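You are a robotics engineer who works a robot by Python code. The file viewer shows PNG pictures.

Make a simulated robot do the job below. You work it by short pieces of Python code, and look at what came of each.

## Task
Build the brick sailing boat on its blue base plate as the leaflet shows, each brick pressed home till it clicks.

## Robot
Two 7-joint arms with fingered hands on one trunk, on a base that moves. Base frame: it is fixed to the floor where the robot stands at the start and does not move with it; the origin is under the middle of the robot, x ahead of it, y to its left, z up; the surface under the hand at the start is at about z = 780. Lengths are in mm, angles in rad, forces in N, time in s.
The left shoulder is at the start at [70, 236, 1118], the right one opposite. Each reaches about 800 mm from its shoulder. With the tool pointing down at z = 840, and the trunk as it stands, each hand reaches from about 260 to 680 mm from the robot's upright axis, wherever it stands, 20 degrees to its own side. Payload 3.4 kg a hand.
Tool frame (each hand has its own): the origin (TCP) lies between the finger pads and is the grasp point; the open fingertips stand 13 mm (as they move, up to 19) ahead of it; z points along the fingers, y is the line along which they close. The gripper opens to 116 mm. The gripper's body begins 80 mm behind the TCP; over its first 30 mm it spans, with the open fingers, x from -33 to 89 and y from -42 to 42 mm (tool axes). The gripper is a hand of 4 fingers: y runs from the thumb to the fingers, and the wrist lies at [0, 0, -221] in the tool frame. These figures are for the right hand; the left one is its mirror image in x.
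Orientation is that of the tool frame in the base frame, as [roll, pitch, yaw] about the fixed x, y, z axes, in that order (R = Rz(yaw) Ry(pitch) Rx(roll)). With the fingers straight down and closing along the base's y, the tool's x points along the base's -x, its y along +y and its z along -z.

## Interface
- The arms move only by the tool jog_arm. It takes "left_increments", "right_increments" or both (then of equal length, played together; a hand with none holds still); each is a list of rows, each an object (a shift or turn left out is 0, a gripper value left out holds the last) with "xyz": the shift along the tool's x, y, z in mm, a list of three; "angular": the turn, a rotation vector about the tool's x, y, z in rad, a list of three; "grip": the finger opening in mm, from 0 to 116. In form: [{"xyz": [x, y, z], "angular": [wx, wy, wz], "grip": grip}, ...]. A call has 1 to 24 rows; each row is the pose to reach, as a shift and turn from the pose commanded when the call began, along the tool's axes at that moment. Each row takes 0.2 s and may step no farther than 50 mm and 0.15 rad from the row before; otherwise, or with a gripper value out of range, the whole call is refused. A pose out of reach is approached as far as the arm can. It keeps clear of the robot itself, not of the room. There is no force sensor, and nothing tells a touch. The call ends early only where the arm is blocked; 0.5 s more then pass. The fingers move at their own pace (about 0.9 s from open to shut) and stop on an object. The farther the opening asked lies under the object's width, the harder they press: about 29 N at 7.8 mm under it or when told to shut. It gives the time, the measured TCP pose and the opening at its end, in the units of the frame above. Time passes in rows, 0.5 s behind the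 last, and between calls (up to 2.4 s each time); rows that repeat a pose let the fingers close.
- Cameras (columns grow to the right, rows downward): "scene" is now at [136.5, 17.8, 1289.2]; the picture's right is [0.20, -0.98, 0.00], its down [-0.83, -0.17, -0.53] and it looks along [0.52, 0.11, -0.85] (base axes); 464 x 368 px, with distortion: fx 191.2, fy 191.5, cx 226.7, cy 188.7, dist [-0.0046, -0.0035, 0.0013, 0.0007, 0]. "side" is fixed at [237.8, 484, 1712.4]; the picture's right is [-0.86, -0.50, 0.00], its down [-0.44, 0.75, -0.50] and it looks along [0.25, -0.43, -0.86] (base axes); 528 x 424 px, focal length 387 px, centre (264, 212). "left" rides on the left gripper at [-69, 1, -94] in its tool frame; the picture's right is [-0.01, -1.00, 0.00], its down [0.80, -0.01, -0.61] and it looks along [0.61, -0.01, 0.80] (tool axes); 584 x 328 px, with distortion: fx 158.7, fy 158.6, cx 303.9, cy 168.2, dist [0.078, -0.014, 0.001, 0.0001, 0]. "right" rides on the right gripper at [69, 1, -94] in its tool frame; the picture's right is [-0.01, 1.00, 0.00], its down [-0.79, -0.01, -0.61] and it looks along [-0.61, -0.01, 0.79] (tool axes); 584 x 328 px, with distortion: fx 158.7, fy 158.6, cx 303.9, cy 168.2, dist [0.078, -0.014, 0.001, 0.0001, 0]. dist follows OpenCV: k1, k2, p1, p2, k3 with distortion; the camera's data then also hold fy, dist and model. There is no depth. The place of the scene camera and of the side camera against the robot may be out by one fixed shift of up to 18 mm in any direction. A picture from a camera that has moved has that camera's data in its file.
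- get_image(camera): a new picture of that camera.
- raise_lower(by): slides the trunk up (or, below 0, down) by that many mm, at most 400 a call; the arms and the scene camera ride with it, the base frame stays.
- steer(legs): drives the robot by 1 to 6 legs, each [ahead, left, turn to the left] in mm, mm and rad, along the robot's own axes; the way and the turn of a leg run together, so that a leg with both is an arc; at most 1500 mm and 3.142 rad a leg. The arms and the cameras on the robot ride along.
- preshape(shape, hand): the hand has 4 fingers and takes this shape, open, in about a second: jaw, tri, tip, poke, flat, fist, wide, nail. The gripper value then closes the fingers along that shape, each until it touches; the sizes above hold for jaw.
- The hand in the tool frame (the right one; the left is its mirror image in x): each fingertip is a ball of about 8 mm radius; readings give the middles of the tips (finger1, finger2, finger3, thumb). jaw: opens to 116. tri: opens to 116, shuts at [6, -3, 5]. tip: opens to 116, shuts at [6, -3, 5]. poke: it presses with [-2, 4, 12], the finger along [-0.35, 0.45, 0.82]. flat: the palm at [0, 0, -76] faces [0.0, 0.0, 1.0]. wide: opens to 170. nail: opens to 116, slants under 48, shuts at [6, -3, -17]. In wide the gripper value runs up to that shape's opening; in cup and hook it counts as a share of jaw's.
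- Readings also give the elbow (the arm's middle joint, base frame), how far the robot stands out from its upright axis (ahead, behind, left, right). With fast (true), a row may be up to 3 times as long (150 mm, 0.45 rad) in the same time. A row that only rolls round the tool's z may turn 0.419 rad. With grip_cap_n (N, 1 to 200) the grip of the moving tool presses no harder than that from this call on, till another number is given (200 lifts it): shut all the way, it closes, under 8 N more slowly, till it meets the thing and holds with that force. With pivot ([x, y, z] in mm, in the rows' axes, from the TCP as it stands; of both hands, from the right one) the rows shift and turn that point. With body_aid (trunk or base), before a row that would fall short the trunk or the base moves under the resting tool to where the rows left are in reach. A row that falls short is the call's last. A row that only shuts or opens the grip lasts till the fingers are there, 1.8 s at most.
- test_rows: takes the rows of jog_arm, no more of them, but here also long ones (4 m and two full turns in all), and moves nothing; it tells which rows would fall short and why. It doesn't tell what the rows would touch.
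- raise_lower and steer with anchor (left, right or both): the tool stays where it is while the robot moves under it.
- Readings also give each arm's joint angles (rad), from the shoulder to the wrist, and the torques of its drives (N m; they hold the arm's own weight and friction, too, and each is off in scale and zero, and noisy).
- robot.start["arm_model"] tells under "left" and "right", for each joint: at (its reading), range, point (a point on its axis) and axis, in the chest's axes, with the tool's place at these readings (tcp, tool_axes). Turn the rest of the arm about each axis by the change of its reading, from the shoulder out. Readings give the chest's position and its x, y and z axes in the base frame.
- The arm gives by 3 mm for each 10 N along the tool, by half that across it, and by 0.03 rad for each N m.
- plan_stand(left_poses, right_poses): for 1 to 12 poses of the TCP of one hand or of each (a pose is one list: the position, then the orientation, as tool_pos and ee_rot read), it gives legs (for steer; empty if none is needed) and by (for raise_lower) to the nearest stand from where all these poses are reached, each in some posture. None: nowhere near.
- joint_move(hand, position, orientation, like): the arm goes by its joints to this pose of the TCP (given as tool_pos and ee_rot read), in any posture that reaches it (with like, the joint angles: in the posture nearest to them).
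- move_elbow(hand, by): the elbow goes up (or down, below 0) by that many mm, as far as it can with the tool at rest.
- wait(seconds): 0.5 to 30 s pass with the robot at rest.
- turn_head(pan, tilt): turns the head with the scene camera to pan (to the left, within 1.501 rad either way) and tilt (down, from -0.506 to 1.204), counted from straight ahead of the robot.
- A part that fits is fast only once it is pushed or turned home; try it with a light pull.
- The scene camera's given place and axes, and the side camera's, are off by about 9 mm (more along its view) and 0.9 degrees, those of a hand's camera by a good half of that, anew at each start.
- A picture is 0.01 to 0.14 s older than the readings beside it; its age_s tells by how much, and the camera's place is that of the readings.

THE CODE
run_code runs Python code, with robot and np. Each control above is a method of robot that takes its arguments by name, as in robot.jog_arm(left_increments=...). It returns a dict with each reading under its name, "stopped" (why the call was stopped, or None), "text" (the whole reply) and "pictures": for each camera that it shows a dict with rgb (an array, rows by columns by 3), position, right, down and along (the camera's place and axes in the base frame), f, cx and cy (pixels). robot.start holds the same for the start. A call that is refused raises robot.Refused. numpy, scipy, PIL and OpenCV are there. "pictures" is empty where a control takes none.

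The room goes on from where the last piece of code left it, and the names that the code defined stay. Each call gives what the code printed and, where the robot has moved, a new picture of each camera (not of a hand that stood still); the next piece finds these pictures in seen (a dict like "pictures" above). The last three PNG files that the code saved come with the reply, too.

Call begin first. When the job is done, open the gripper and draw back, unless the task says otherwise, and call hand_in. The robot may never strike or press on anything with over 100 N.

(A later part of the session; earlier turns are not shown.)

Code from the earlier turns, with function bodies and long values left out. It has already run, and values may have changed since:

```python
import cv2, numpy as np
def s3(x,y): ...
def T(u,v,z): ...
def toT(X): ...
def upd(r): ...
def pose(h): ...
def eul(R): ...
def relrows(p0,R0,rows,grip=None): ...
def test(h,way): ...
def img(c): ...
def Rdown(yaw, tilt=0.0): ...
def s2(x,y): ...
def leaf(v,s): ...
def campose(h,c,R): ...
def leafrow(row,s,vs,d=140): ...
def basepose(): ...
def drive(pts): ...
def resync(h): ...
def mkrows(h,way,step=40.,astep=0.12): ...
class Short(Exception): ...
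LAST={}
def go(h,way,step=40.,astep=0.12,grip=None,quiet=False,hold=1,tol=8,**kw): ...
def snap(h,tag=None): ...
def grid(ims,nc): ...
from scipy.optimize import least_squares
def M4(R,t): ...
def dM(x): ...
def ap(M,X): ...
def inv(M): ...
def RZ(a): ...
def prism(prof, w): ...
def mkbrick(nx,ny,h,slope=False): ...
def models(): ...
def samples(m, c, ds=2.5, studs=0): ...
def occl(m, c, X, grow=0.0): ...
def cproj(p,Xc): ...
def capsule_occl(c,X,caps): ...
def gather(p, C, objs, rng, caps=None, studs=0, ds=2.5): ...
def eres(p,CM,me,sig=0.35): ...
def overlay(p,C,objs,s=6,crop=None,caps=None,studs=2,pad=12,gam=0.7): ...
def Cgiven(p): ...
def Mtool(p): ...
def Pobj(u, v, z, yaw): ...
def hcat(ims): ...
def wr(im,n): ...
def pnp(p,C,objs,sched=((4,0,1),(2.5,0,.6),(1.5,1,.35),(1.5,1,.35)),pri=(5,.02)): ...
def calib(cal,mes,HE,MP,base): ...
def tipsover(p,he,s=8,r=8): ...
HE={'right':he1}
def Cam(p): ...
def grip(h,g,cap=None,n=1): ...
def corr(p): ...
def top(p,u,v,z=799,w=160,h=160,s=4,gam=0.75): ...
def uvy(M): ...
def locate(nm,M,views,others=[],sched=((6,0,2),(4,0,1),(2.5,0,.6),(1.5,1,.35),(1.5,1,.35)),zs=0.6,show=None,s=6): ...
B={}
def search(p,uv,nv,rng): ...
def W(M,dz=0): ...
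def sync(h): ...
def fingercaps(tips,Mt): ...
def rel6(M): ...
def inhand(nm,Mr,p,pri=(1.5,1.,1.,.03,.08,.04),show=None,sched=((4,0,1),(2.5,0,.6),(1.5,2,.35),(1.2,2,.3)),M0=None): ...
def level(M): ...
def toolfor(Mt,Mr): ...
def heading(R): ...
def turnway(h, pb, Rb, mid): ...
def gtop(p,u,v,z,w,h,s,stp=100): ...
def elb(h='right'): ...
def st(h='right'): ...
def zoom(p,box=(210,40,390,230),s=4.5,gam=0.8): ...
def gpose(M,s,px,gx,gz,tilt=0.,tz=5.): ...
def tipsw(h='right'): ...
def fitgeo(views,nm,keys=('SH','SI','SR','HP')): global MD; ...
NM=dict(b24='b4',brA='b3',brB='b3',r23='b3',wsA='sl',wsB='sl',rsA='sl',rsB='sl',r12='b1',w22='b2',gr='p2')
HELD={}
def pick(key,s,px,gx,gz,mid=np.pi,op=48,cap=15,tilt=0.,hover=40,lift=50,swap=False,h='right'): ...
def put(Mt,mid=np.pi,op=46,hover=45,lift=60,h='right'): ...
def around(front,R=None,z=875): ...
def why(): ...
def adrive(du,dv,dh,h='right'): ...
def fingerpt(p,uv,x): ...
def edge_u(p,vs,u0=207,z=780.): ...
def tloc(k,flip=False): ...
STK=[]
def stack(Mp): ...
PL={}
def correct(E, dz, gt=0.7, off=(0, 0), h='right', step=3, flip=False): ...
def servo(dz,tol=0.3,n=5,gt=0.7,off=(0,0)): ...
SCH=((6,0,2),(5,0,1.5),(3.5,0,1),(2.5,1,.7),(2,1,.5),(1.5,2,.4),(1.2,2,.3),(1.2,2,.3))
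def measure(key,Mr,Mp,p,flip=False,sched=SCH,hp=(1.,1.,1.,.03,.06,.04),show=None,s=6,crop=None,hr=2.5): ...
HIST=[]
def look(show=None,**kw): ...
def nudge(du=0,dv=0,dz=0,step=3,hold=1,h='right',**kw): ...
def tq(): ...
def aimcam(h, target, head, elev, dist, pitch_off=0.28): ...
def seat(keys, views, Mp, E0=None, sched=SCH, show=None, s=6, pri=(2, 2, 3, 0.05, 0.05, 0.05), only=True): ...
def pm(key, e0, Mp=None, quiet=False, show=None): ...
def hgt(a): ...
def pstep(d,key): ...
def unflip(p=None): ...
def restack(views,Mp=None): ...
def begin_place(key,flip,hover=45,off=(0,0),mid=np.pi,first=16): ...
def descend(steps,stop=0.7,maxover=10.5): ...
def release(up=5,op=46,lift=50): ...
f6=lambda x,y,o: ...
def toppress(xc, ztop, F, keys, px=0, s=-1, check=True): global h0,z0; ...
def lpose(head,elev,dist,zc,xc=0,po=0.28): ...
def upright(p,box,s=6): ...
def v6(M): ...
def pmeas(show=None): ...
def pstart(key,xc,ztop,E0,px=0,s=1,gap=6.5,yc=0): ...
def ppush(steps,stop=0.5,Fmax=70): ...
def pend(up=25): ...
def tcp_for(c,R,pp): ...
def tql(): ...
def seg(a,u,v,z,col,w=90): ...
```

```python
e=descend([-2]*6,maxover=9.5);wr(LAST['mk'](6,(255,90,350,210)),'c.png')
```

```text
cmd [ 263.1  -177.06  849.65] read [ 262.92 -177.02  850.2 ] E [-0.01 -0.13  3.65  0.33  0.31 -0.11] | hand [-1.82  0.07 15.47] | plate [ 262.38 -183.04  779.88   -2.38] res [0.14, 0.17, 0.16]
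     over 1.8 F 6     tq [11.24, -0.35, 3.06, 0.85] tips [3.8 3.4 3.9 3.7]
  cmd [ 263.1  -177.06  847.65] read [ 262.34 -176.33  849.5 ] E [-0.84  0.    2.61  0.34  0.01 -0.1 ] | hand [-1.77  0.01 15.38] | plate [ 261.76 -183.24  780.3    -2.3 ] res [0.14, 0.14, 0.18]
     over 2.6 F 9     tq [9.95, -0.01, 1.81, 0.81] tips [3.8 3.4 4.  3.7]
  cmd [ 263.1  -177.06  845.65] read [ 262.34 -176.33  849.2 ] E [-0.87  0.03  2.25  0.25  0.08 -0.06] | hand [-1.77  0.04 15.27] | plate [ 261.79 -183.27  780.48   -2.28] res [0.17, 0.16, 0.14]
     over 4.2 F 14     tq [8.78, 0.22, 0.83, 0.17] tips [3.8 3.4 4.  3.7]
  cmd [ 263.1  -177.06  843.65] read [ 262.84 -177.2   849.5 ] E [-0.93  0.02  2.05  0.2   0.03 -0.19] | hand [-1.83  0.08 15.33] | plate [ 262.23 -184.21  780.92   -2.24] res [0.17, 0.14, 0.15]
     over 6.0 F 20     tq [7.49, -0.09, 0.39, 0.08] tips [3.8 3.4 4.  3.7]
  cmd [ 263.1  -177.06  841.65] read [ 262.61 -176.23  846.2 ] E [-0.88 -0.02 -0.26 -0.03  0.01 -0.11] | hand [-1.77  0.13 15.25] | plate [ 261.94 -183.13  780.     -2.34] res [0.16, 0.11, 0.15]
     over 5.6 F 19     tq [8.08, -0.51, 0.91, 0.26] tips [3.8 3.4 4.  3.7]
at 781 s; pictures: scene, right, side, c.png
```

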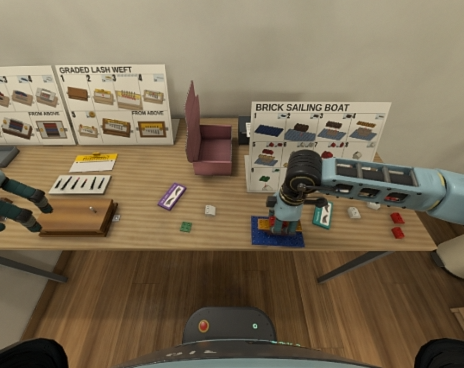

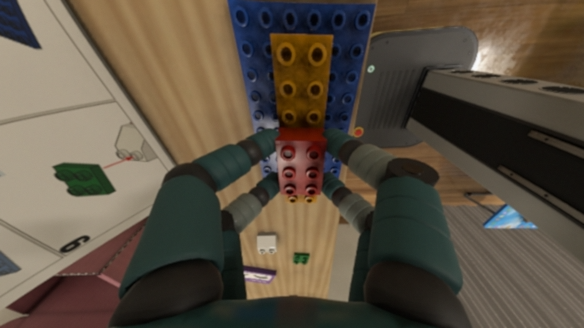

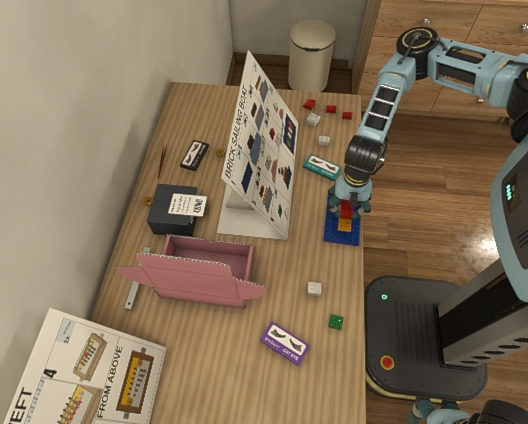

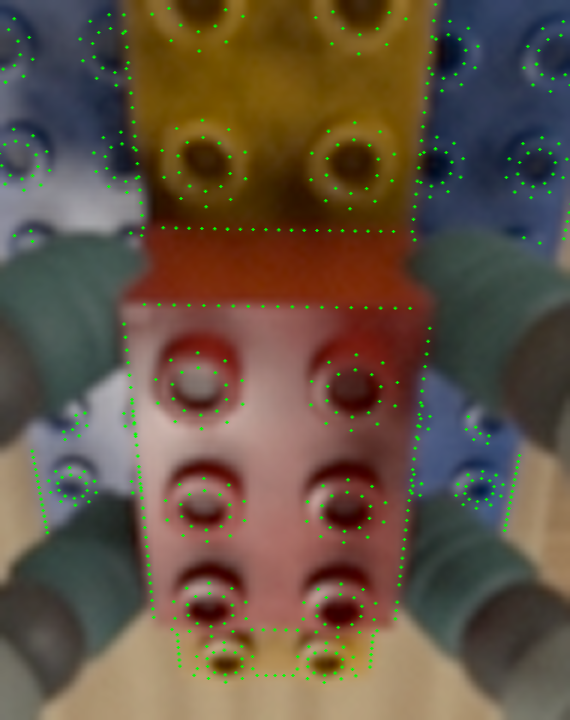

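```python
nudge(dz=-4,step=2);look();tq()
a,b=release(up=9.5);STK.append('r23')
E=seat(['r23'],[a,b],PL['Mp'],sched=SCH[2:],show='c.png',s=4)
```

```text
cmd [ 263.1  -177.06  837.65] read [ 261.79 -176.86  846.  ] E [-0.83 -0.03 -0.66  0.59  0.25 -0.3 ] | hand [-1.71  0.12 14.93] | plate [ 261.14 -183.89  780.54   -2.38] res [0.16, 0.12, 0.13]
     tq [5.0, 0.14, -1.31, 0.24] tips [3.8 3.4 4.  3.7]
  cmd [ 263.1  -177.06  847.15] read [ 263.51 -176.4   846.9 ] 
grip 45.5 [[18.9, 31.4, 3.6], [-18.4, 30.8, 3.9], [-18.8, -29.8, 4.2], [19.2, -30.9, 5.1]]
  cmd [ 263.1  -177.06  861.15] read [ 262.78 -176.08  861.3 ] 
  cmd [ 263.1  -177.06  897.15] read [ 261.43 -176.7   896.  ] 
seat r23 [-0.44  0.01 -0.67  0.62 -0.65 -0.08]
  res [[0.17, 0.15, 0.17], [0.17, 0.15, 0.18]]
  plate [ 261.3  -183.22  779.58   -2.34]
at 786 s; pictures: scene, right, side, c.png
```

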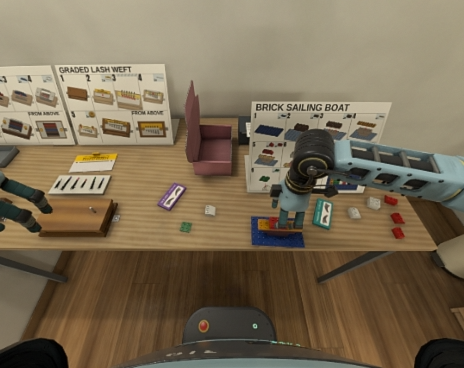

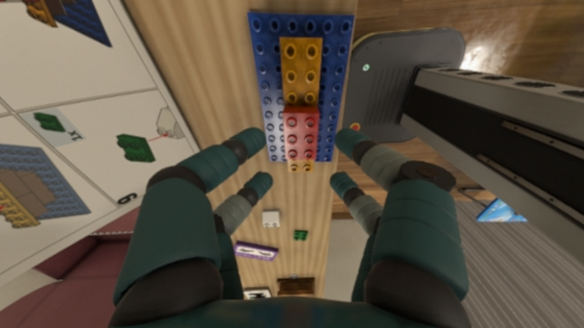

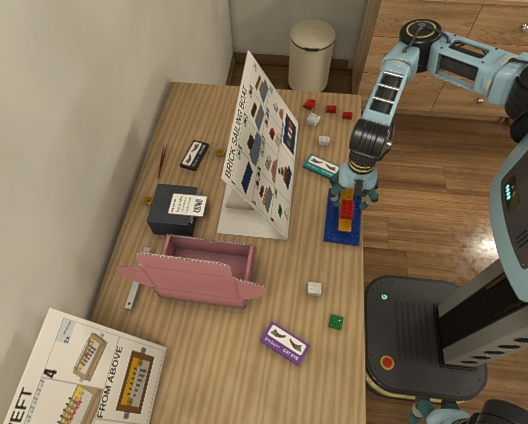

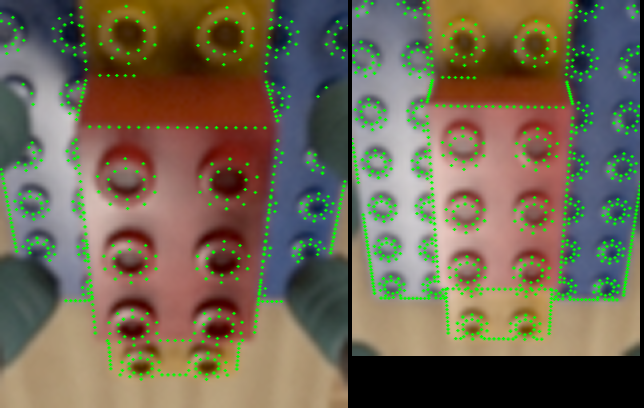

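```python
nudge(dz=40,step=20);print()
go('right',[(T(262,-300,940),Rdown(np.pi))])
drive([(-118,-190,0)]);resync('right');resync('left')
go('right',[(T(300,-560,890),Rdown(1.25*np.pi)),(T(320,-610,880),Rdown(1.5*np.pi))])
a=snap('right');wr(top(a,325,-560,795,220,200,4),'b.png');st()
```

```text
cmd [ 263.1  -177.06  937.15] read [ 262.57 -174.8   935.  ] 
right at [ 260.97 -300.86  939.1 ] err [-1.03 -0.86 -0.9 ] mrad [ 1. -4.  0.] open 45.4
base [-121.49 -187.72    0.01]
right at [ 321.96 -609.57  879.2 ] err [ 1.96  0.43 -0.8 ] mrad [-2.  2. -2.] open 45.4
tcp [ 321.96 -609.57  879.2 ] elbow [  31.14 -685.96 1153.6 ] q [1.251, 1.381, -1.44, 1.719, -1.66, 1.4, -2.787] chest z 1176.4
at 796 s; pictures: scene, right, left, side, b.png
```

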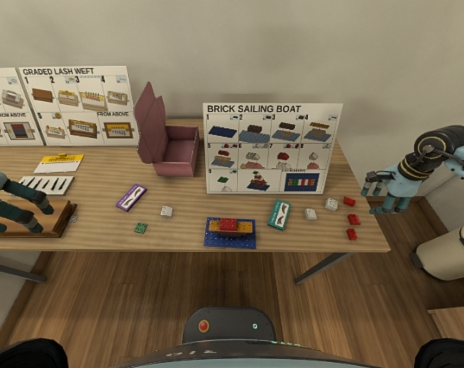

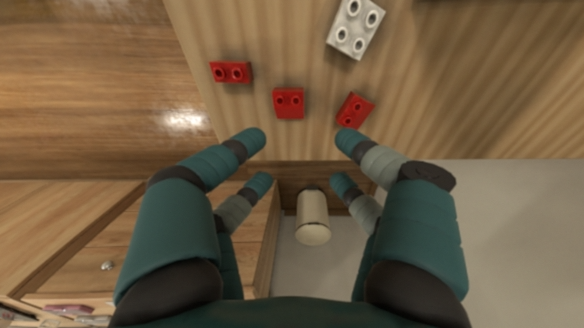

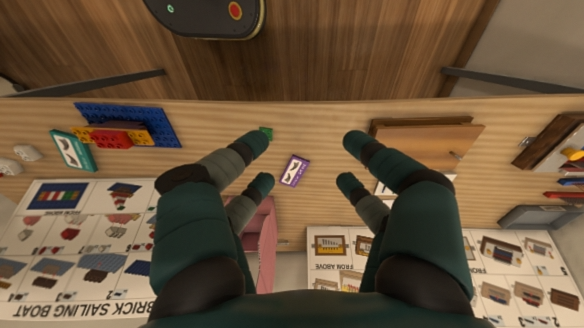

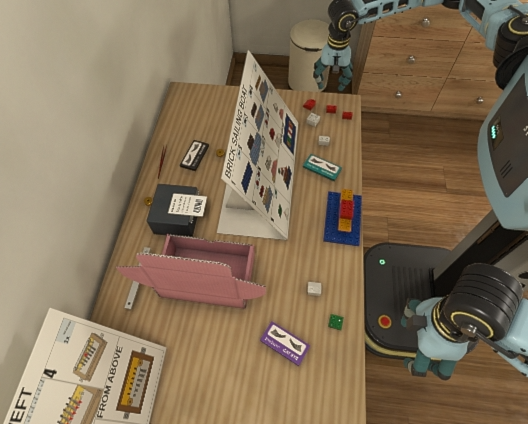

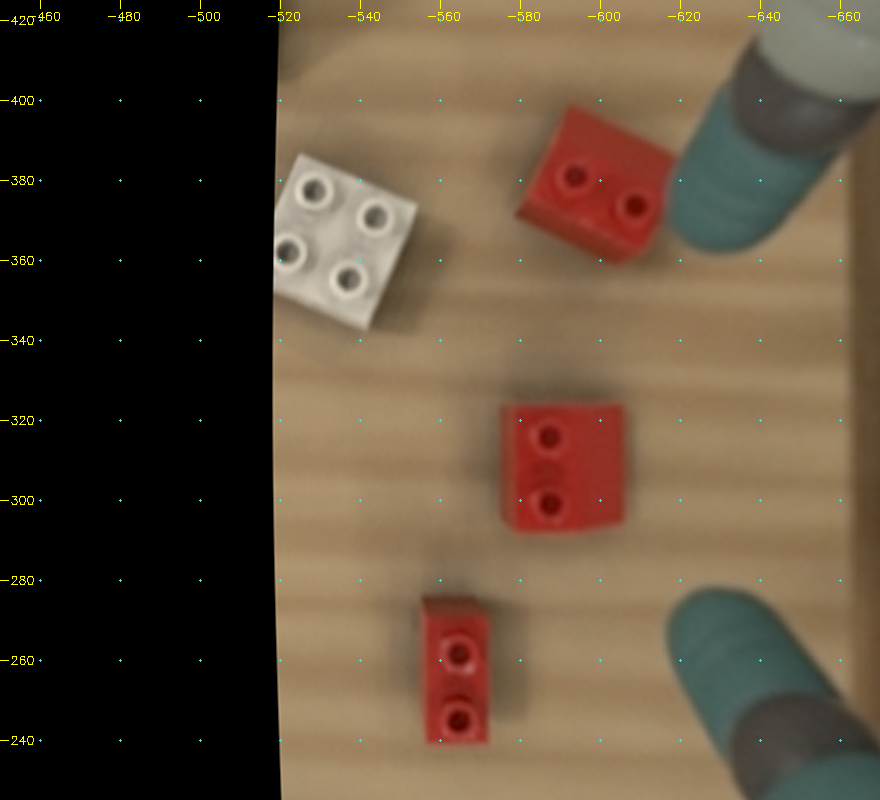

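```python
ov=[]
for k,M in (('rsA',Pobj(308,-593,780,0)),('rsB',Pobj(381,-602,780,np.radians(65))),('w22',Pobj(364,-533,780,np.radians(-24))),('r12',Pobj(257,-563,780,np.pi))):
    B[k]=locate(NM[k],M,[a],sched=SCH[2:]);ov.append(LAST['ov'])
wr(hcat(ov),'c.png')
pick('rsA',-1,19,-4,12,cap=29,op=46,lift=70)
```

```text
sl [ 308.14 -593.64  779.92    0.21] med res [0.15] dv [-0.    0.    0.08]
sl [ 381.78 -602.15  780.15   63.59] med res [0.24] dv [-0.    0.   -0.15]
b2 [ 364.45 -533.37  779.6   -22.51] med res [0.3] dv [-0.   0.   0.4]
b1 [ 256.41 -563.96  779.75 -179.67] med res [0.17] dv [ 0.   -0.    0.25]
right at [ 309.69 -608.77  836.5 ] err [ 1.49 -0.13 -0.42] mrad [-2.  2. -5.] open 45.4
sl [ 306.51 -594.94  779.86    0.45] med res [0.22] dv [ 0.   -0.    0.13]
right at [ 304.68 -609.78  798.6 ] err [-1.95  0.15  1.74] mrad [-3.  2.  2.] open 45.4
inhand [15.29  2.43 18.37] change [-0.41  0.41  0.32] [ 0.69  0.11 -0.32] res 0.21
grip 23.7 [[18.8, 22.0, 4.5], [-20.0, 4.7, -0.9], [-18.6, -4.8, -1.3], [18.9, -19.5, 3.9]]
right at [ 305.41 -609.87  868.8 ] err [-1.23  0.06  1.94] mrad [-3. -1.  2.] open 22.4
inhand [15.58  0.91 17.98] change [-0.29 -1.52  0.4 ] [-1.06  0.21  0.14] res 0.21
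[[18.3, 22.3, 4.7], [-18.6, 7.0, 0.1], [-19.0, -7.2, -0.4], [19.2, -20.2, 3.7]]
tcp [ 305.41 -609.87  868.8 ] elbow [  17.97 -689.78 1158.6 ] q [1.258, 1.429, -1.494, 1.782, -1.667, 1.353, -2.782] chest z 1176.4
at 804 s; pictures: scene, right, side, c.png, b.png
```

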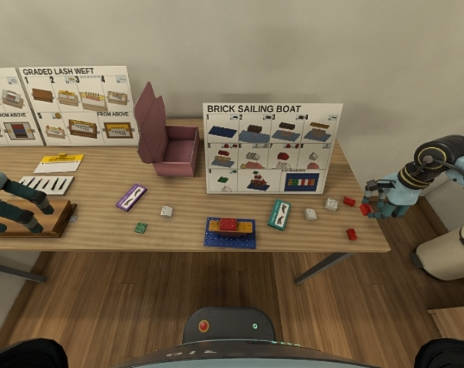

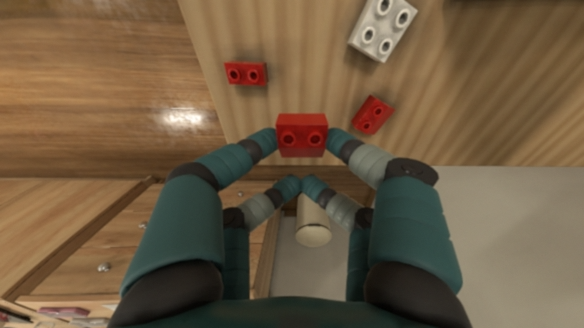

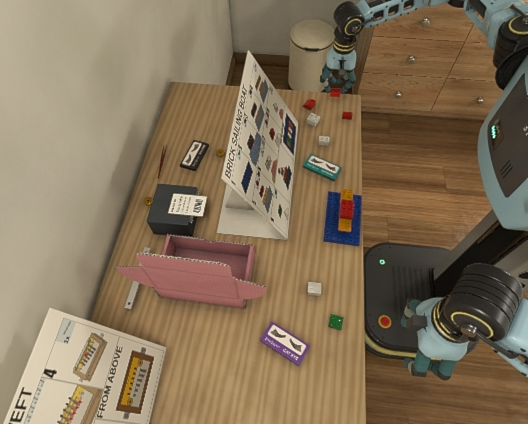

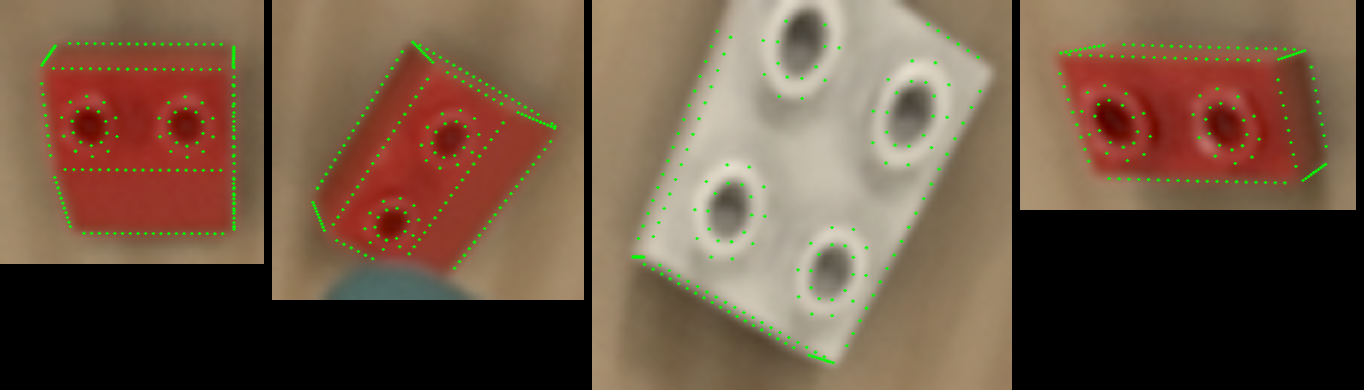

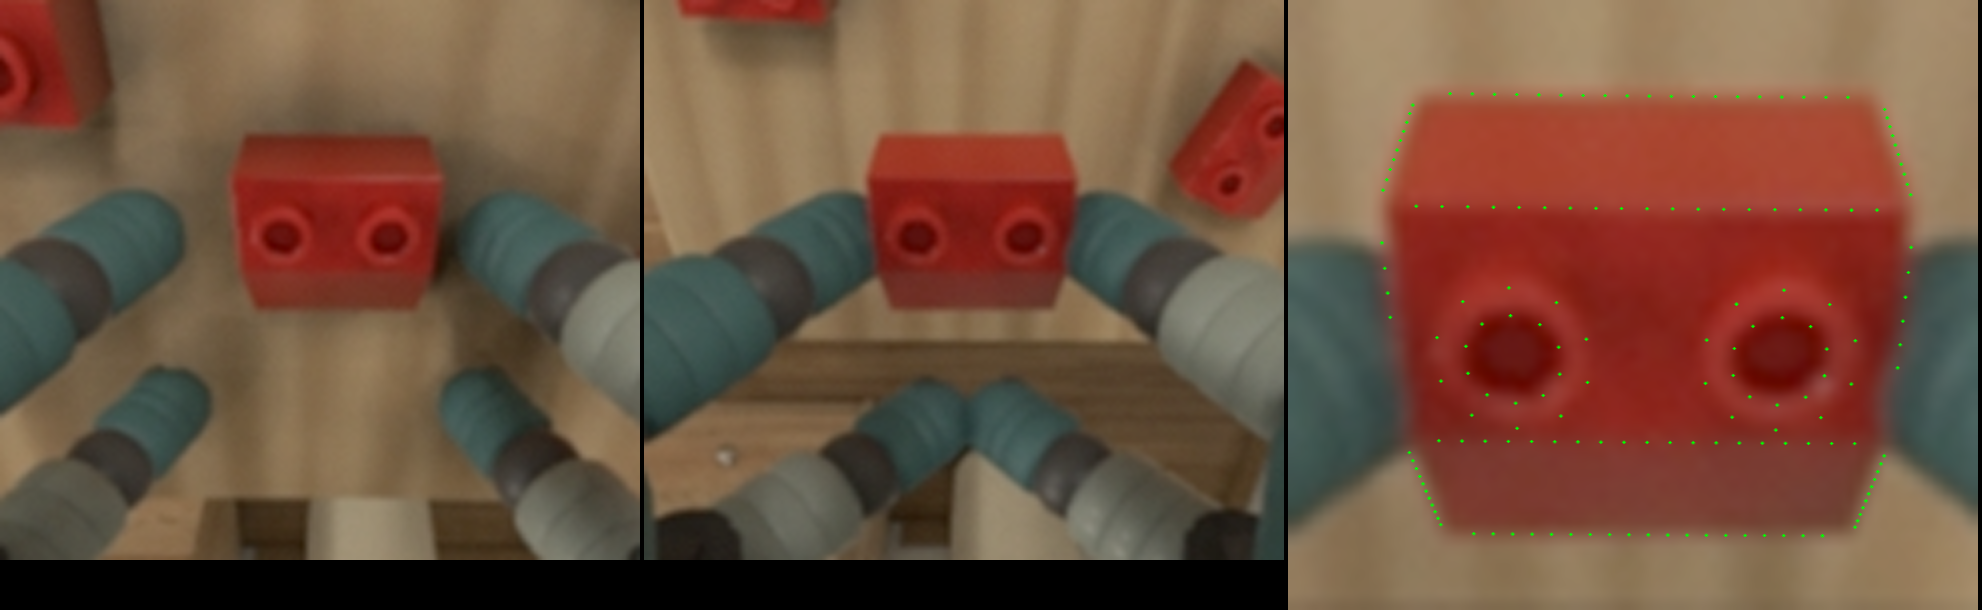

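```python
R270=Rdown(1.5*np.pi)
go('right',[(T(295,-560,920),None),(T(262,-250,915),R270)],step=35)
restack([snap('right')]);wr(LAST['ov'],'c.png');st()
```

```text
right at [ 261.05 -249.65  915.6 ] err [-0.95  0.35  0.6 ] mrad [-2.  2.  1.] open 22.6
stack [ 260.57 -174.11  790.99   -1.03] [0.08, 0.81, 0.25]
tcp [ 261.05 -249.65  915.6 ] elbow [ 189.27 -547.79 1131.4 ] q [1.358, 0.586, -1.492, 2.028, -1.747, 1.613, -1.705] chest z 1179.5
at 808 s; pictures: scene, right, side, c.png
```

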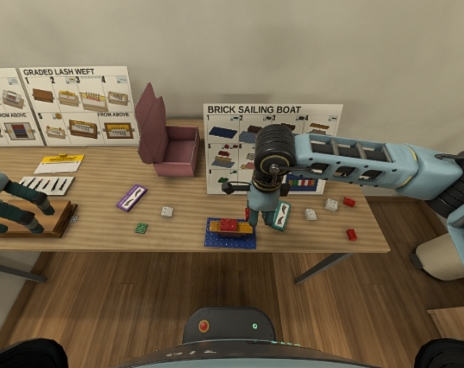

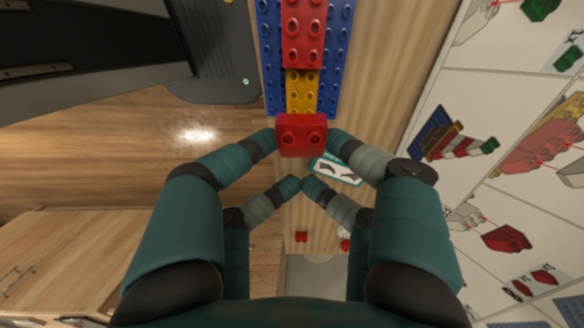

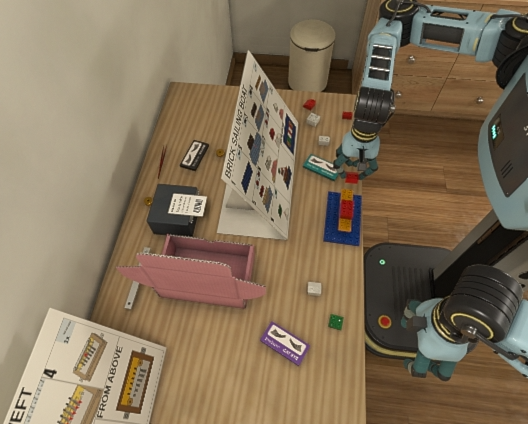

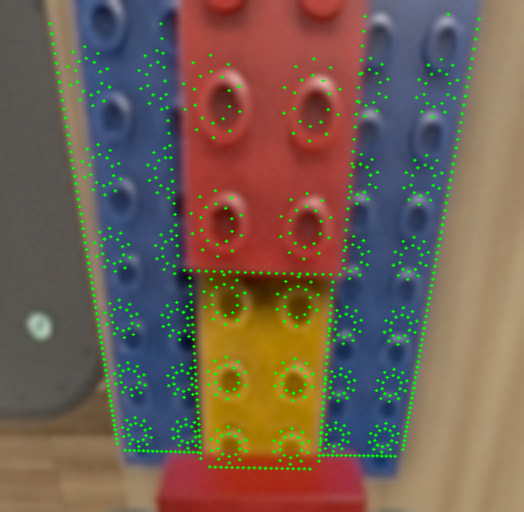

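```python
def restack2(a,M0=None,held=None,seeds=((0,0),(4,0),(-4,0),(0,4),(0,-4)),show=None):
    M0=PL['Mp'] if M0 is None else M0;he=HE[a['hand']];Mt=Mtool(a);caps=fingercaps(a['tips'],np.eye(4));best=None
    oc=[(NM[held[0]],held[1],0)] if held else []
    for sx,sy in seeds:
        Ms0=inv(Mt)@M0@M4(np.eye(3),[sx,sy,0]);x=np.zeros(6)
        for rng,st_,sg in ((3.5,0,1.2),(3.5,0,1),(2.5,0,.7),(2,1,.5),(1.5,2,.4),(1.2,2,.3)):
            b=Ms0@dM(x);me=gather(a,he,[(n,M,1) for n,M in stack(b)]+oc,rng,caps,st_,ds=2)
            f=lambda x:np.concatenate([0.6*eres(a,inv(he)@M,m,sg) for (n,M),m in zip(stack(Ms0@dM(x)),me) if m]+[x/np.array([6,6,.7,.004,.004,.03])])
            x=least_squares(f,x,x_scale=[1,1,1,.02,.02,.02],max_nfev=10).x
        b=Ms0@dM(x);me=gather(a,he,[(n,M,1) for n,M in stack(b)]+oc,2.5,caps,2,ds=2)
        sc=sum(float((np.abs(m['d'])<0.4).sum()) for m in me if m)
        print('  seed',sx,sy,uvy(Mt@b),sc)
        if best is None or sc>best[0]: best=(sc,b)
    b=best[1];PL['Mp']=level(Mt@b);PL['Mp'][2,3]=780
    LAST['ov']=overlay(a,he,[(n,M,1) for n,M in stack(b)]+oc,4,caps=caps,pad=6)
    if show: wr(LAST['ov'],show)
restack2(snap('right'),Pobj(261.5,-182.5,780,np.radians(-2.3)),HELD['right'],show='c.png')
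```

```text
seed 0 0 [ 262.56 -182.08  779.77   -2.29] 555.0
  seed 4 0 [ 262.56 -182.09  779.77   -2.28] 549.0
  seed -4 0 [ 262.56 -182.08  779.76   -2.29] 553.0
  seed 0 4 [ 262.56 -182.08  779.76   -2.3 ] 554.0
  seed 0 -4 [ 258.66 -181.62  781.58    1.27] 191.0
at 808 s; pictures: c.png
```

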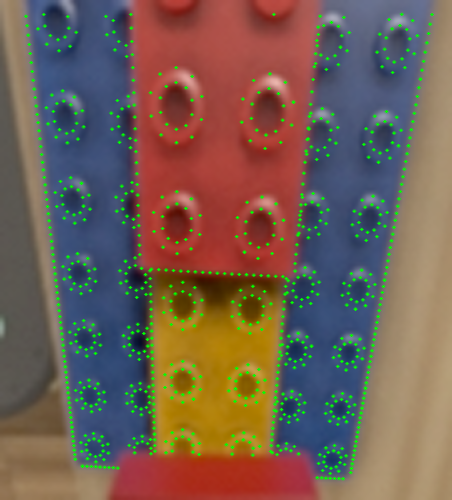

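```python
def look(show=None,**kw):
    kw.setdefault('sched',SCH[2:])
    a=snap('right');PL['pic']=a;HIST.append(a)
    PL['Mr'],Mp,E=measure(PL['key'],PL['Mr0'],PL['Mp'],a,flip=PL['flip'],show=show,**kw)
    PL['Mp']=level(Mp);PL['Mp'][2,3]=0.5*Mp[2,3]+0.5*780;PL['E']=E
    return E
begin_place('rsA',False,hover=50,off=(3,0),first=28)
servo(26,tol=0.7,n=2,off=(2.5,0));wr(LAST['mk'](4),'b.png')
servo(10,tol=0.7,n=2,off=(2.0,0));wr(LAST['mk'](4),'c.png');tq()
```

```text
right at [ 256.73 -234.09  899.4 ] err [-2.99 -1.5   0.22] mrad [-2.  1. -1.] open 22.1
right at [ 259.94 -231.44  878.  ] err [0.22 1.15 0.82] mrad [-2.  3. -1.] open 22.2
E [ 1.28  1.57 28.05  0.29  0.17  0.25] | hand [15.33  0.68 18.3 ] | plate [ 261.25 -182.96  780.37   -2.25] res [0.16, 0.12, 0.09, 0.16]
tcp [ 259.94 -231.44  878.  ] elbow [ 196.8  -529.48 1113.9 ] q [1.3, 0.511, -1.553, 1.953, -1.831, 1.553, -1.656] chest z 1179.5
E [ 1.51  0.37 25.45 -0.32 -1.6   0.54] | hand [15.16  0.52 18.25] | plate [ 261.14 -183.76  779.16   -2.18] res [0.11, 0.12, 0.13, 0.18]
E [ 2.73  0.41 26.24 -0.37 -0.53  0.16] | hand [15.18  0.5  18.24] | plate [ 261.01 -183.71  779.62   -2.25] res [0.12, 0.15, 0.25, 0.15]
E [ 3.06 -0.67 11.1  -0.04  0.01 -0.07] | hand [15.27  0.49 18.04] | plate [ 262.06 -183.72  780.26   -2.31] res [0.21, 0.11, 0.17, 0.15]
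E [ 1.49  0.4   9.47 -0.24  0.09  0.01] | hand [15.34  0.48 18.01] | plate [ 261.76 -184.11  781.39   -2.31] res [0.18, 0.15, 0.02, 0.19]
     tq [13.95, -0.78, 3.74, 1.84] tips [3.9 0.  0.2 4.6]
at 814 s; pictures: scene, right, side, b.png, c.png
```

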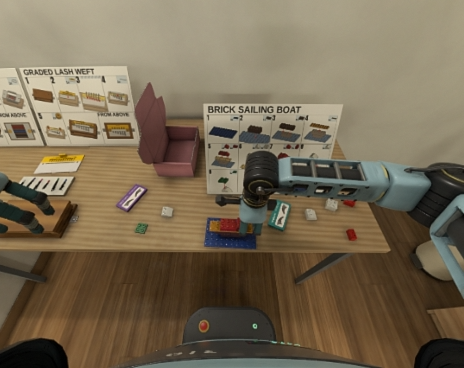

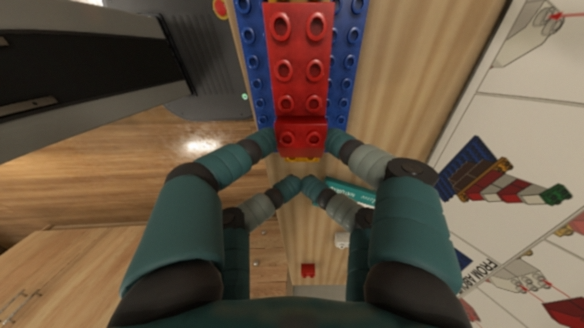

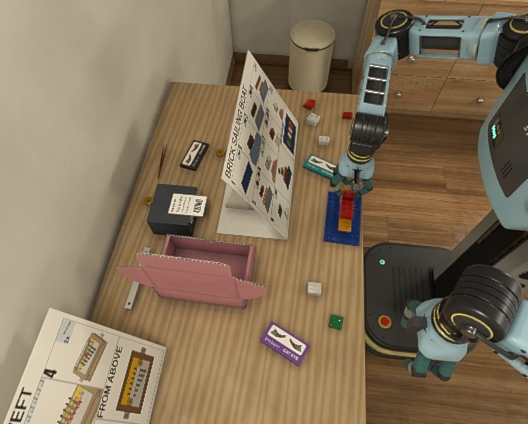

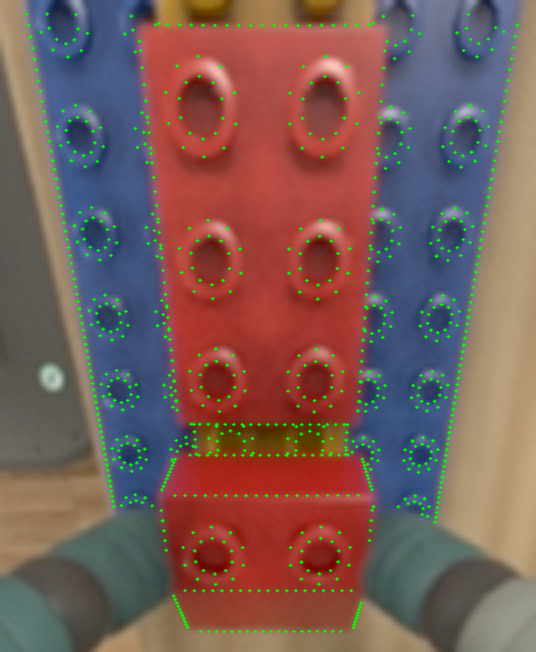

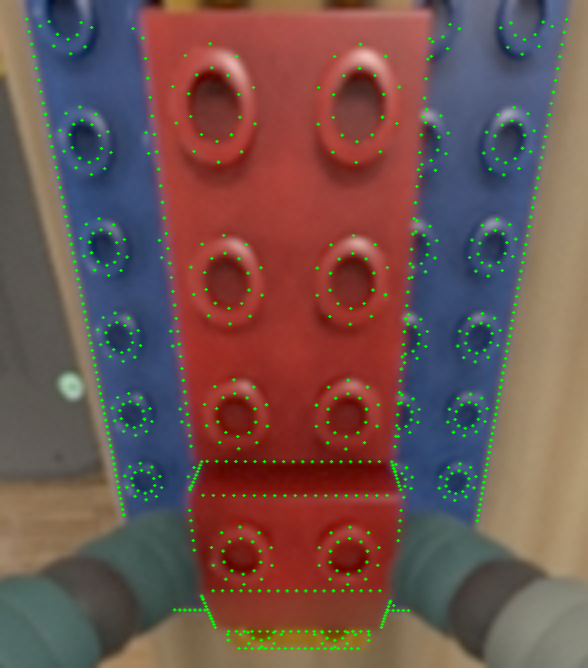

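```python
servo(5.0,tol=0.35,n=5,off=(0.4,0));tq()
e=descend([-2]*6,maxover=8);wr(LAST['mk'](4),'c.png')
```

```text
E [ 0.15 -0.3   4.71  0.15 -0.04  0.05] | hand [15.25  0.42 18.21] | plate [ 262.58 -182.63  780.83   -2.32] res [0.17, 0.13, 0.08, 0.18]
E [ 0.09  0.44  5.14  0.45 -0.12  0.24] | hand [15.29  0.51 18.04] | plate [ 261.83 -182.55  780.43   -2.27] res [0.14, 0.14, 0.18, 0.18]
E [ 0.38  0.49  5.11 -0.36  0.31 -0.55] | hand [15.3   0.42 18.07] | plate [ 261.82 -182.62  780.55   -2.29] res [0.14, 0.11, 0.14, 0.14]
E [ 0.72 -0.6   4.53  0.33  0.16  0.28] | hand [15.23  0.47 18.18] | plate [ 261.   -183.42  780.09   -2.33] res [0.16, 0.13, 0.18, 0.21]
E [ 0.7   0.07  5.42 -0.28  0.11  0.19] | hand [15.3   0.46 18.09] | plate [ 261.68 -183.08  780.09   -2.28] res [0.15, 0.12, 0.22, 0.09]
     tq [14.29, -0.73, 3.79, 1.74] tips [3.9 0.  0.2 4.6]
  cmd [ 257.33 -232.43  852.07] read [ 258.19 -229.93  852.4 ] E [ 0.46 -0.05  3.51 -0.34  0.17  0.04] | hand [15.29  0.43 18.05] | plate [ 260.9  -182.17  779.8    -2.35] res [0.16, 0.09, 0.21, 0.21]
     over 0.0 F 0     tq [13.45, -0.41, 3.72, 2.38] tips [3.9 0.  0.2 4.6]
  cmd [ 257.33 -232.43  850.07] read [ 258.65 -230.89  851.9 ] E [ 0.36 -0.08  3.15 -0.28 -0.12  0.18] | hand [15.29  0.46 17.79] | plate [ 261.41 -182.99  780.07   -2.39] res [0.11, 0.11, 0.46, 0.16]
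     over 1.4 F 5     tq [12.34, -0.27, 2.77, 1.89] tips [3.9 0.  0.2 3.9]
  cmd [ 257.33 -232.43  848.07] read [ 258.6 -230.   851.5] E [ 0.49 -0.12  2.74 -0.1  -1.49  0.17] | hand [14.78  0.47 17.45] | plate [ 261.47 -182.43  780.45   -2.34] res [0.09, 0.12, 0.19, 0.15]
     over 2.7 F 9     tq [10.74, -0.06, 1.69, 1.38] tips [3.9 0.  0.2 3.9]
  cmd [ 257.33 -232.43  846.07] read [ 257.47 -230.6   849.  ] E [ 0.99 -0.08  1.07  0.03 -3.32  0.31] | hand [14.02  0.45 17.31] | plate [ 260.33 -183.39  779.69   -2.34] res [0.17, 0.11, 0.2, 0.18]
     over 2.9 F 10     tq [10.22, -0.4, 1.32, 1.28] tips [3.9 0.  0.2 3.9]
  cmd [ 257.33 -232.43  844.07] read [ 259.15 -230.23  847.7 ] E [ 0.92 -0.11 -0.19 -0.2  -2.92  0.14] | hand [14.23  0.43 17.16] | plate [ 261.96 -182.94  779.76   -2.43] res [0.17, 0.13, 0.36, 0.16]
     over 3.5 F 12     tq [10.56, -0.46, 0.77, 1.23] tips [3.9 0.  0.2 4.3]
at 820 s; pictures: scene, right, side, c.png
```

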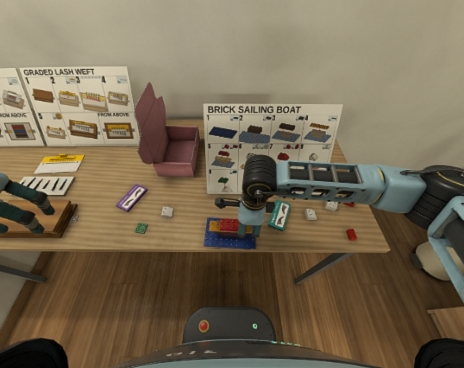

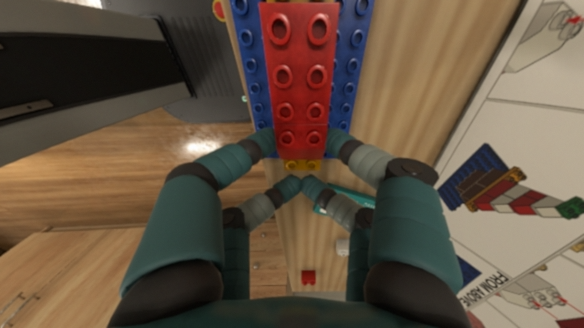

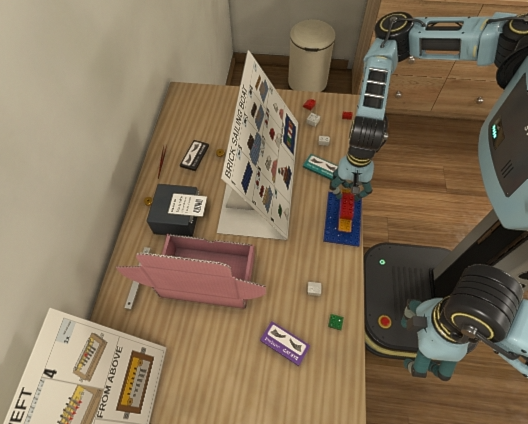

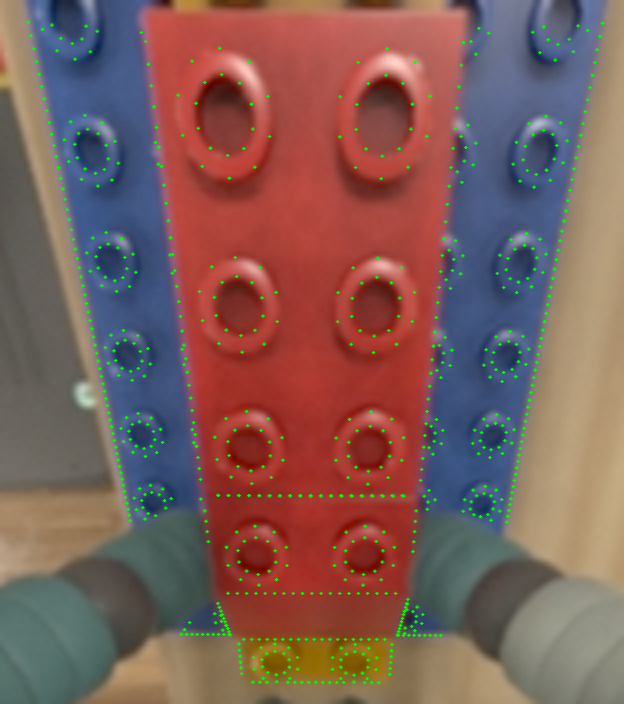

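```python
for d in (-2,-2):
    nudge(dz=d,step=2);look();tq()
wr(LAST['mk'](6,(255,90,350,200)),'c.png')
```

```text
cmd [ 257.33 -232.43  842.07] read [ 257.89 -230.13  847.7 ] E [ 0.33 -0.09 -0.53 -0.25 -0.29  0.4 ] | hand [14.91  0.5  16.89] | plate [ 260.77 -182.53  780.54   -2.34] res [0.11, 0.1, 0.15, 0.23]
     tq [8.85, 0.34, -0.03, 0.9] tips [3.9 0.2 0.4 4.3]
  cmd [ 257.33 -232.43  840.07] read [ 257.36 -229.58  847.5 ] E [ 0.4  -0.11 -0.42 -0.42 -1.06  0.59] | hand [14.73  0.57 16.24] | plate [ 260.44 -182.01  780.96   -2.47] res [0.12, 0.12, 0.35, 0.18]
     tq [7.13, -0.34, -0.74, 0.32] tips [3.9 0.2 0.4 4.3]
at 821 s; pictures: scene, side, c.png
```

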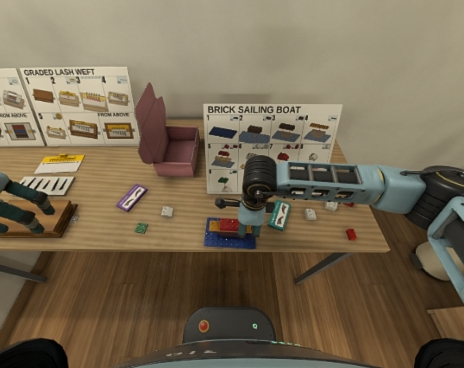

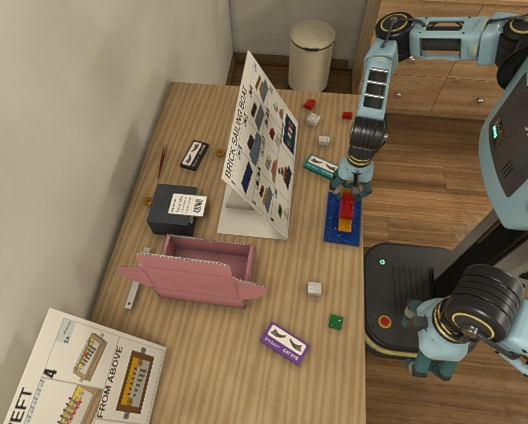

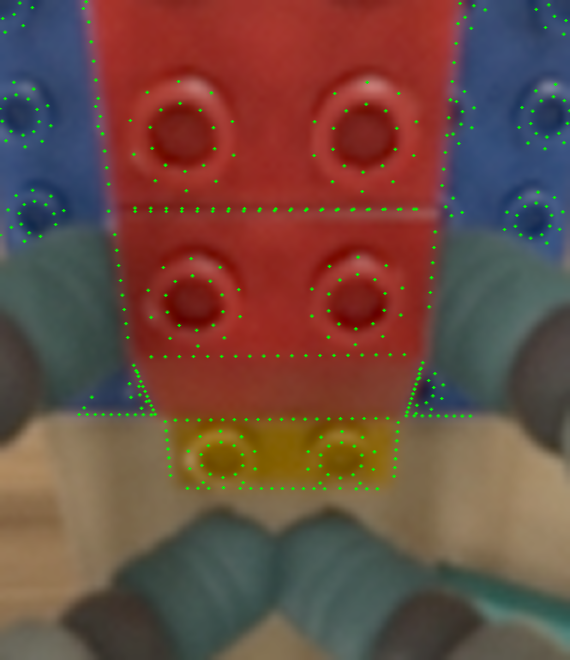

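```python
a,b=release(up=7,lift=60);STK.append('rsA')
E=seat(['rsA'],[a,b],PL['Mp'],sched=SCH[2:],show='c.png',s=4)
def rview(head,elev,dist,zc,xc=0,po=0.28): return aimcam('right',ap(PL['Mp'],[xc,0,zc]),head,elev,dist,po)
w=rview(0.9,0.25,190,62,15);print(toT(w[0]))
print(test('right',[(T(250,-330,940),Rdown(np.pi)),(T(240,-330,940),Rdown(1.2)),(T(220,-270,940),w[1]),w])[:500])
```

```text
cmd [ 257.33 -232.43  847.07] read [ 257.99 -230.39  847.5 ] 
grip 46.3 [[19.2, 30.6, 4.6], [-19.4, 30.7, 5.3], [-18.9, -30.1, 4.8], [18.7, -32.1, 5.4]]
  cmd [ 257.33 -232.43  861.07] read [ 258.75 -231.92  860.1 ] 
  cmd [ 257.33 -232.43  907.07] read [ 258.6  -232.28  907.3 ] 
seat rsA [ 0.42 -0.1  -0.37 -0.45 -0.66  0.46]
  res [[0.23, 0.1, 0.22, 0.16], [0.17, 0.11, 0.14, 0.23]]
  plate [ 261.91 -183.58  780.24   -2.49]
[ 218.24 -250.97  901.5 ]
right hand would fall short: row 2, 3, 4 (row 2: joint 7 at its end (1 is at the shoulder); short by 3.0 mm and 1.571 rad; the last pose is in reach with the trunk moved by 50.0 mm; with body_aid the robot looks for a place from which the rows are in reach)
right fingertips at the last pose, as now bent (base frame): [[267.0, -140.0, 883.0], [272.0, -121.0, 915.0], [332.0, -138.0, 916.0], [328.0, -156.0, 882.0]]
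at 826 s; pictures: scene, right, side, c.png
```

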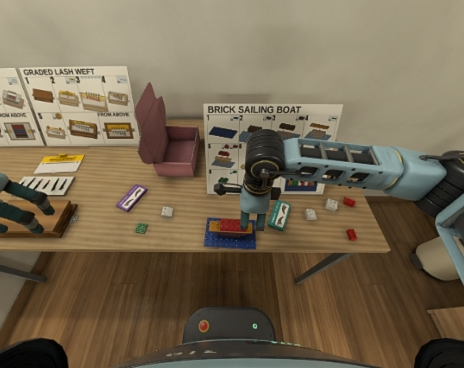

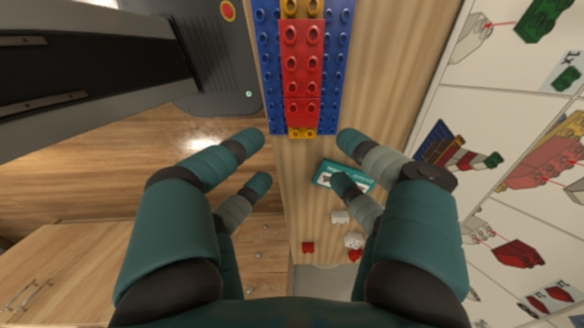

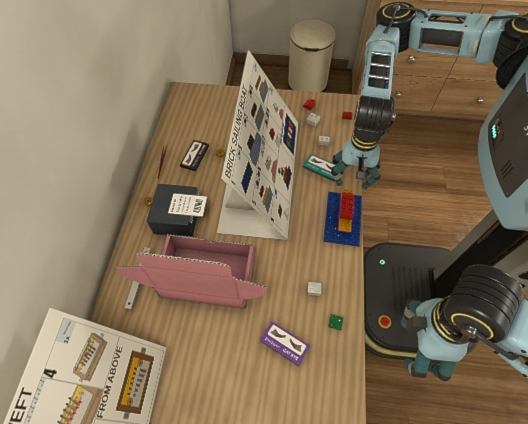

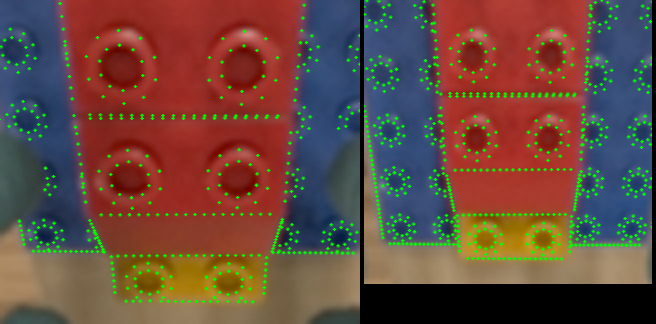

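```python
go('right',[(T(250,-330,945),Rdown(np.pi)),(T(240,-330,945),Rdown(1.2))])
way=[(T(220,-270,940),w[1]),w];t=test('right',way);print(t[:400])
if t.startswith('every'):
    go('right',way);r1=snap('right');E=seat(['r23','rsA'],[r1],PL['Mp'],sched=SCH[1:],show='c.png',s=4)
    wr(upright(r1,(190,10,420,170),5),'b.png')
```

```text
right at [ 241.92 -329.04  944.5 ] err [ 1.92  0.96 -0.5 ] mrad [-4. -0.  2.] open 46.5
right hand would fall short: row 1, 2 (row 1: joint 4 at its end (1 is at the shoulder); short by 36.0 mm and 0.611 rad; the last pose is in reach with the trunk moved by 50.0 mm; with body_aid the robot looks for a place from which the rows are in reach)
right fingertips at the last pose, as now bent (base frame): [[267.0, -141.0, 884.0], [272.0, -122.0, 916.0], [332.0, -139.0, 917.0], [328.0, -1
at 833 s; pictures: scene, right, side
```

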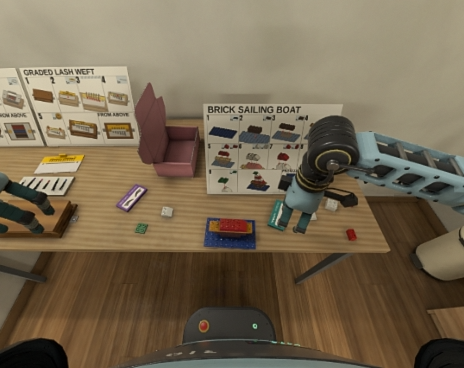

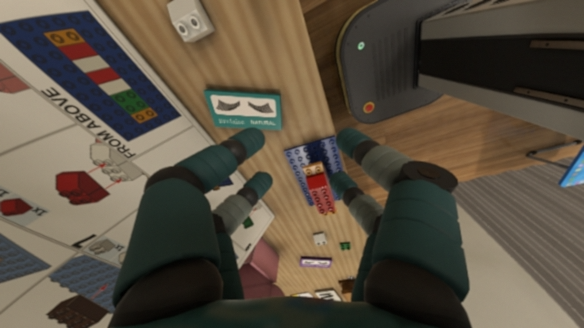

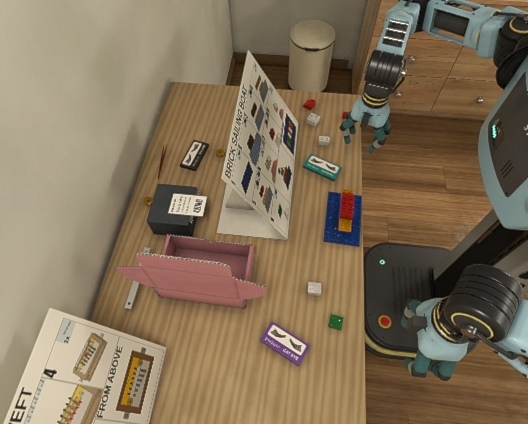

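```python
B['w22']=Pobj(364.45,-533.4,779.8,np.radians(67.5))
go('right',[(T(330,-500,900),Rdown(np.radians(157.5)))],grip=46)
pick('w22',1,19,0,12,cap=29,op=46,lift=70)
```

```text
right at [ 331.18 -497.98  900.7 ] err [1.18 2.02 0.7 ] mrad [ 2. -3. -1.] open 46.5
right at [ 348.63 -522.76  837.3 ] err [1.73 3.37 0.5 ] mrad [-1. -2.  1.] open 46.5
b2 [ 364.04 -532.86  779.6    66.34] med res [0.18] dv [0.   0.   0.45]
right at [ 347.1  -525.04  798.1 ] err [0.46 0.19 1.5 ] mrad [-1.  0. -1.] open 46.5
inhand [19.13  0.85 18.11] change [ 0.48 -0.52  0.39] [-0.12  0.52  0.09] res 0.1
grip 23.0 [[18.5, 21.9, 4.6], [-18.4, 4.9, 0.0], [-19.5, -6.5, -0.5], [19.4, -18.8, 3.8]]
right at [ 347.06 -525.13  867.2 ] err [0.42 0.1  0.6 ] mrad [-1.  0.  1.] open 21.3
inhand [19.38  0.68 17.99] change [0.24 0.17 0.12] [ 0.33 -0.44 -0.08] res 0.11
[[19.5, 21.5, 5.3], [-18.5, 8.9, 1.6], [-18.7, -9.9, 1.7], [19.0, -21.3, 4.7]]
tcp [ 347.06 -525.13  867.2 ] elbow [  76.52 -664.62 1131.5 ] q [1.21, 1.176, -1.393, 1.747, -1.737, 1.442, -0.581] chest z 1174.4
at 843 s; pictures: scene, right, side, b.png
```

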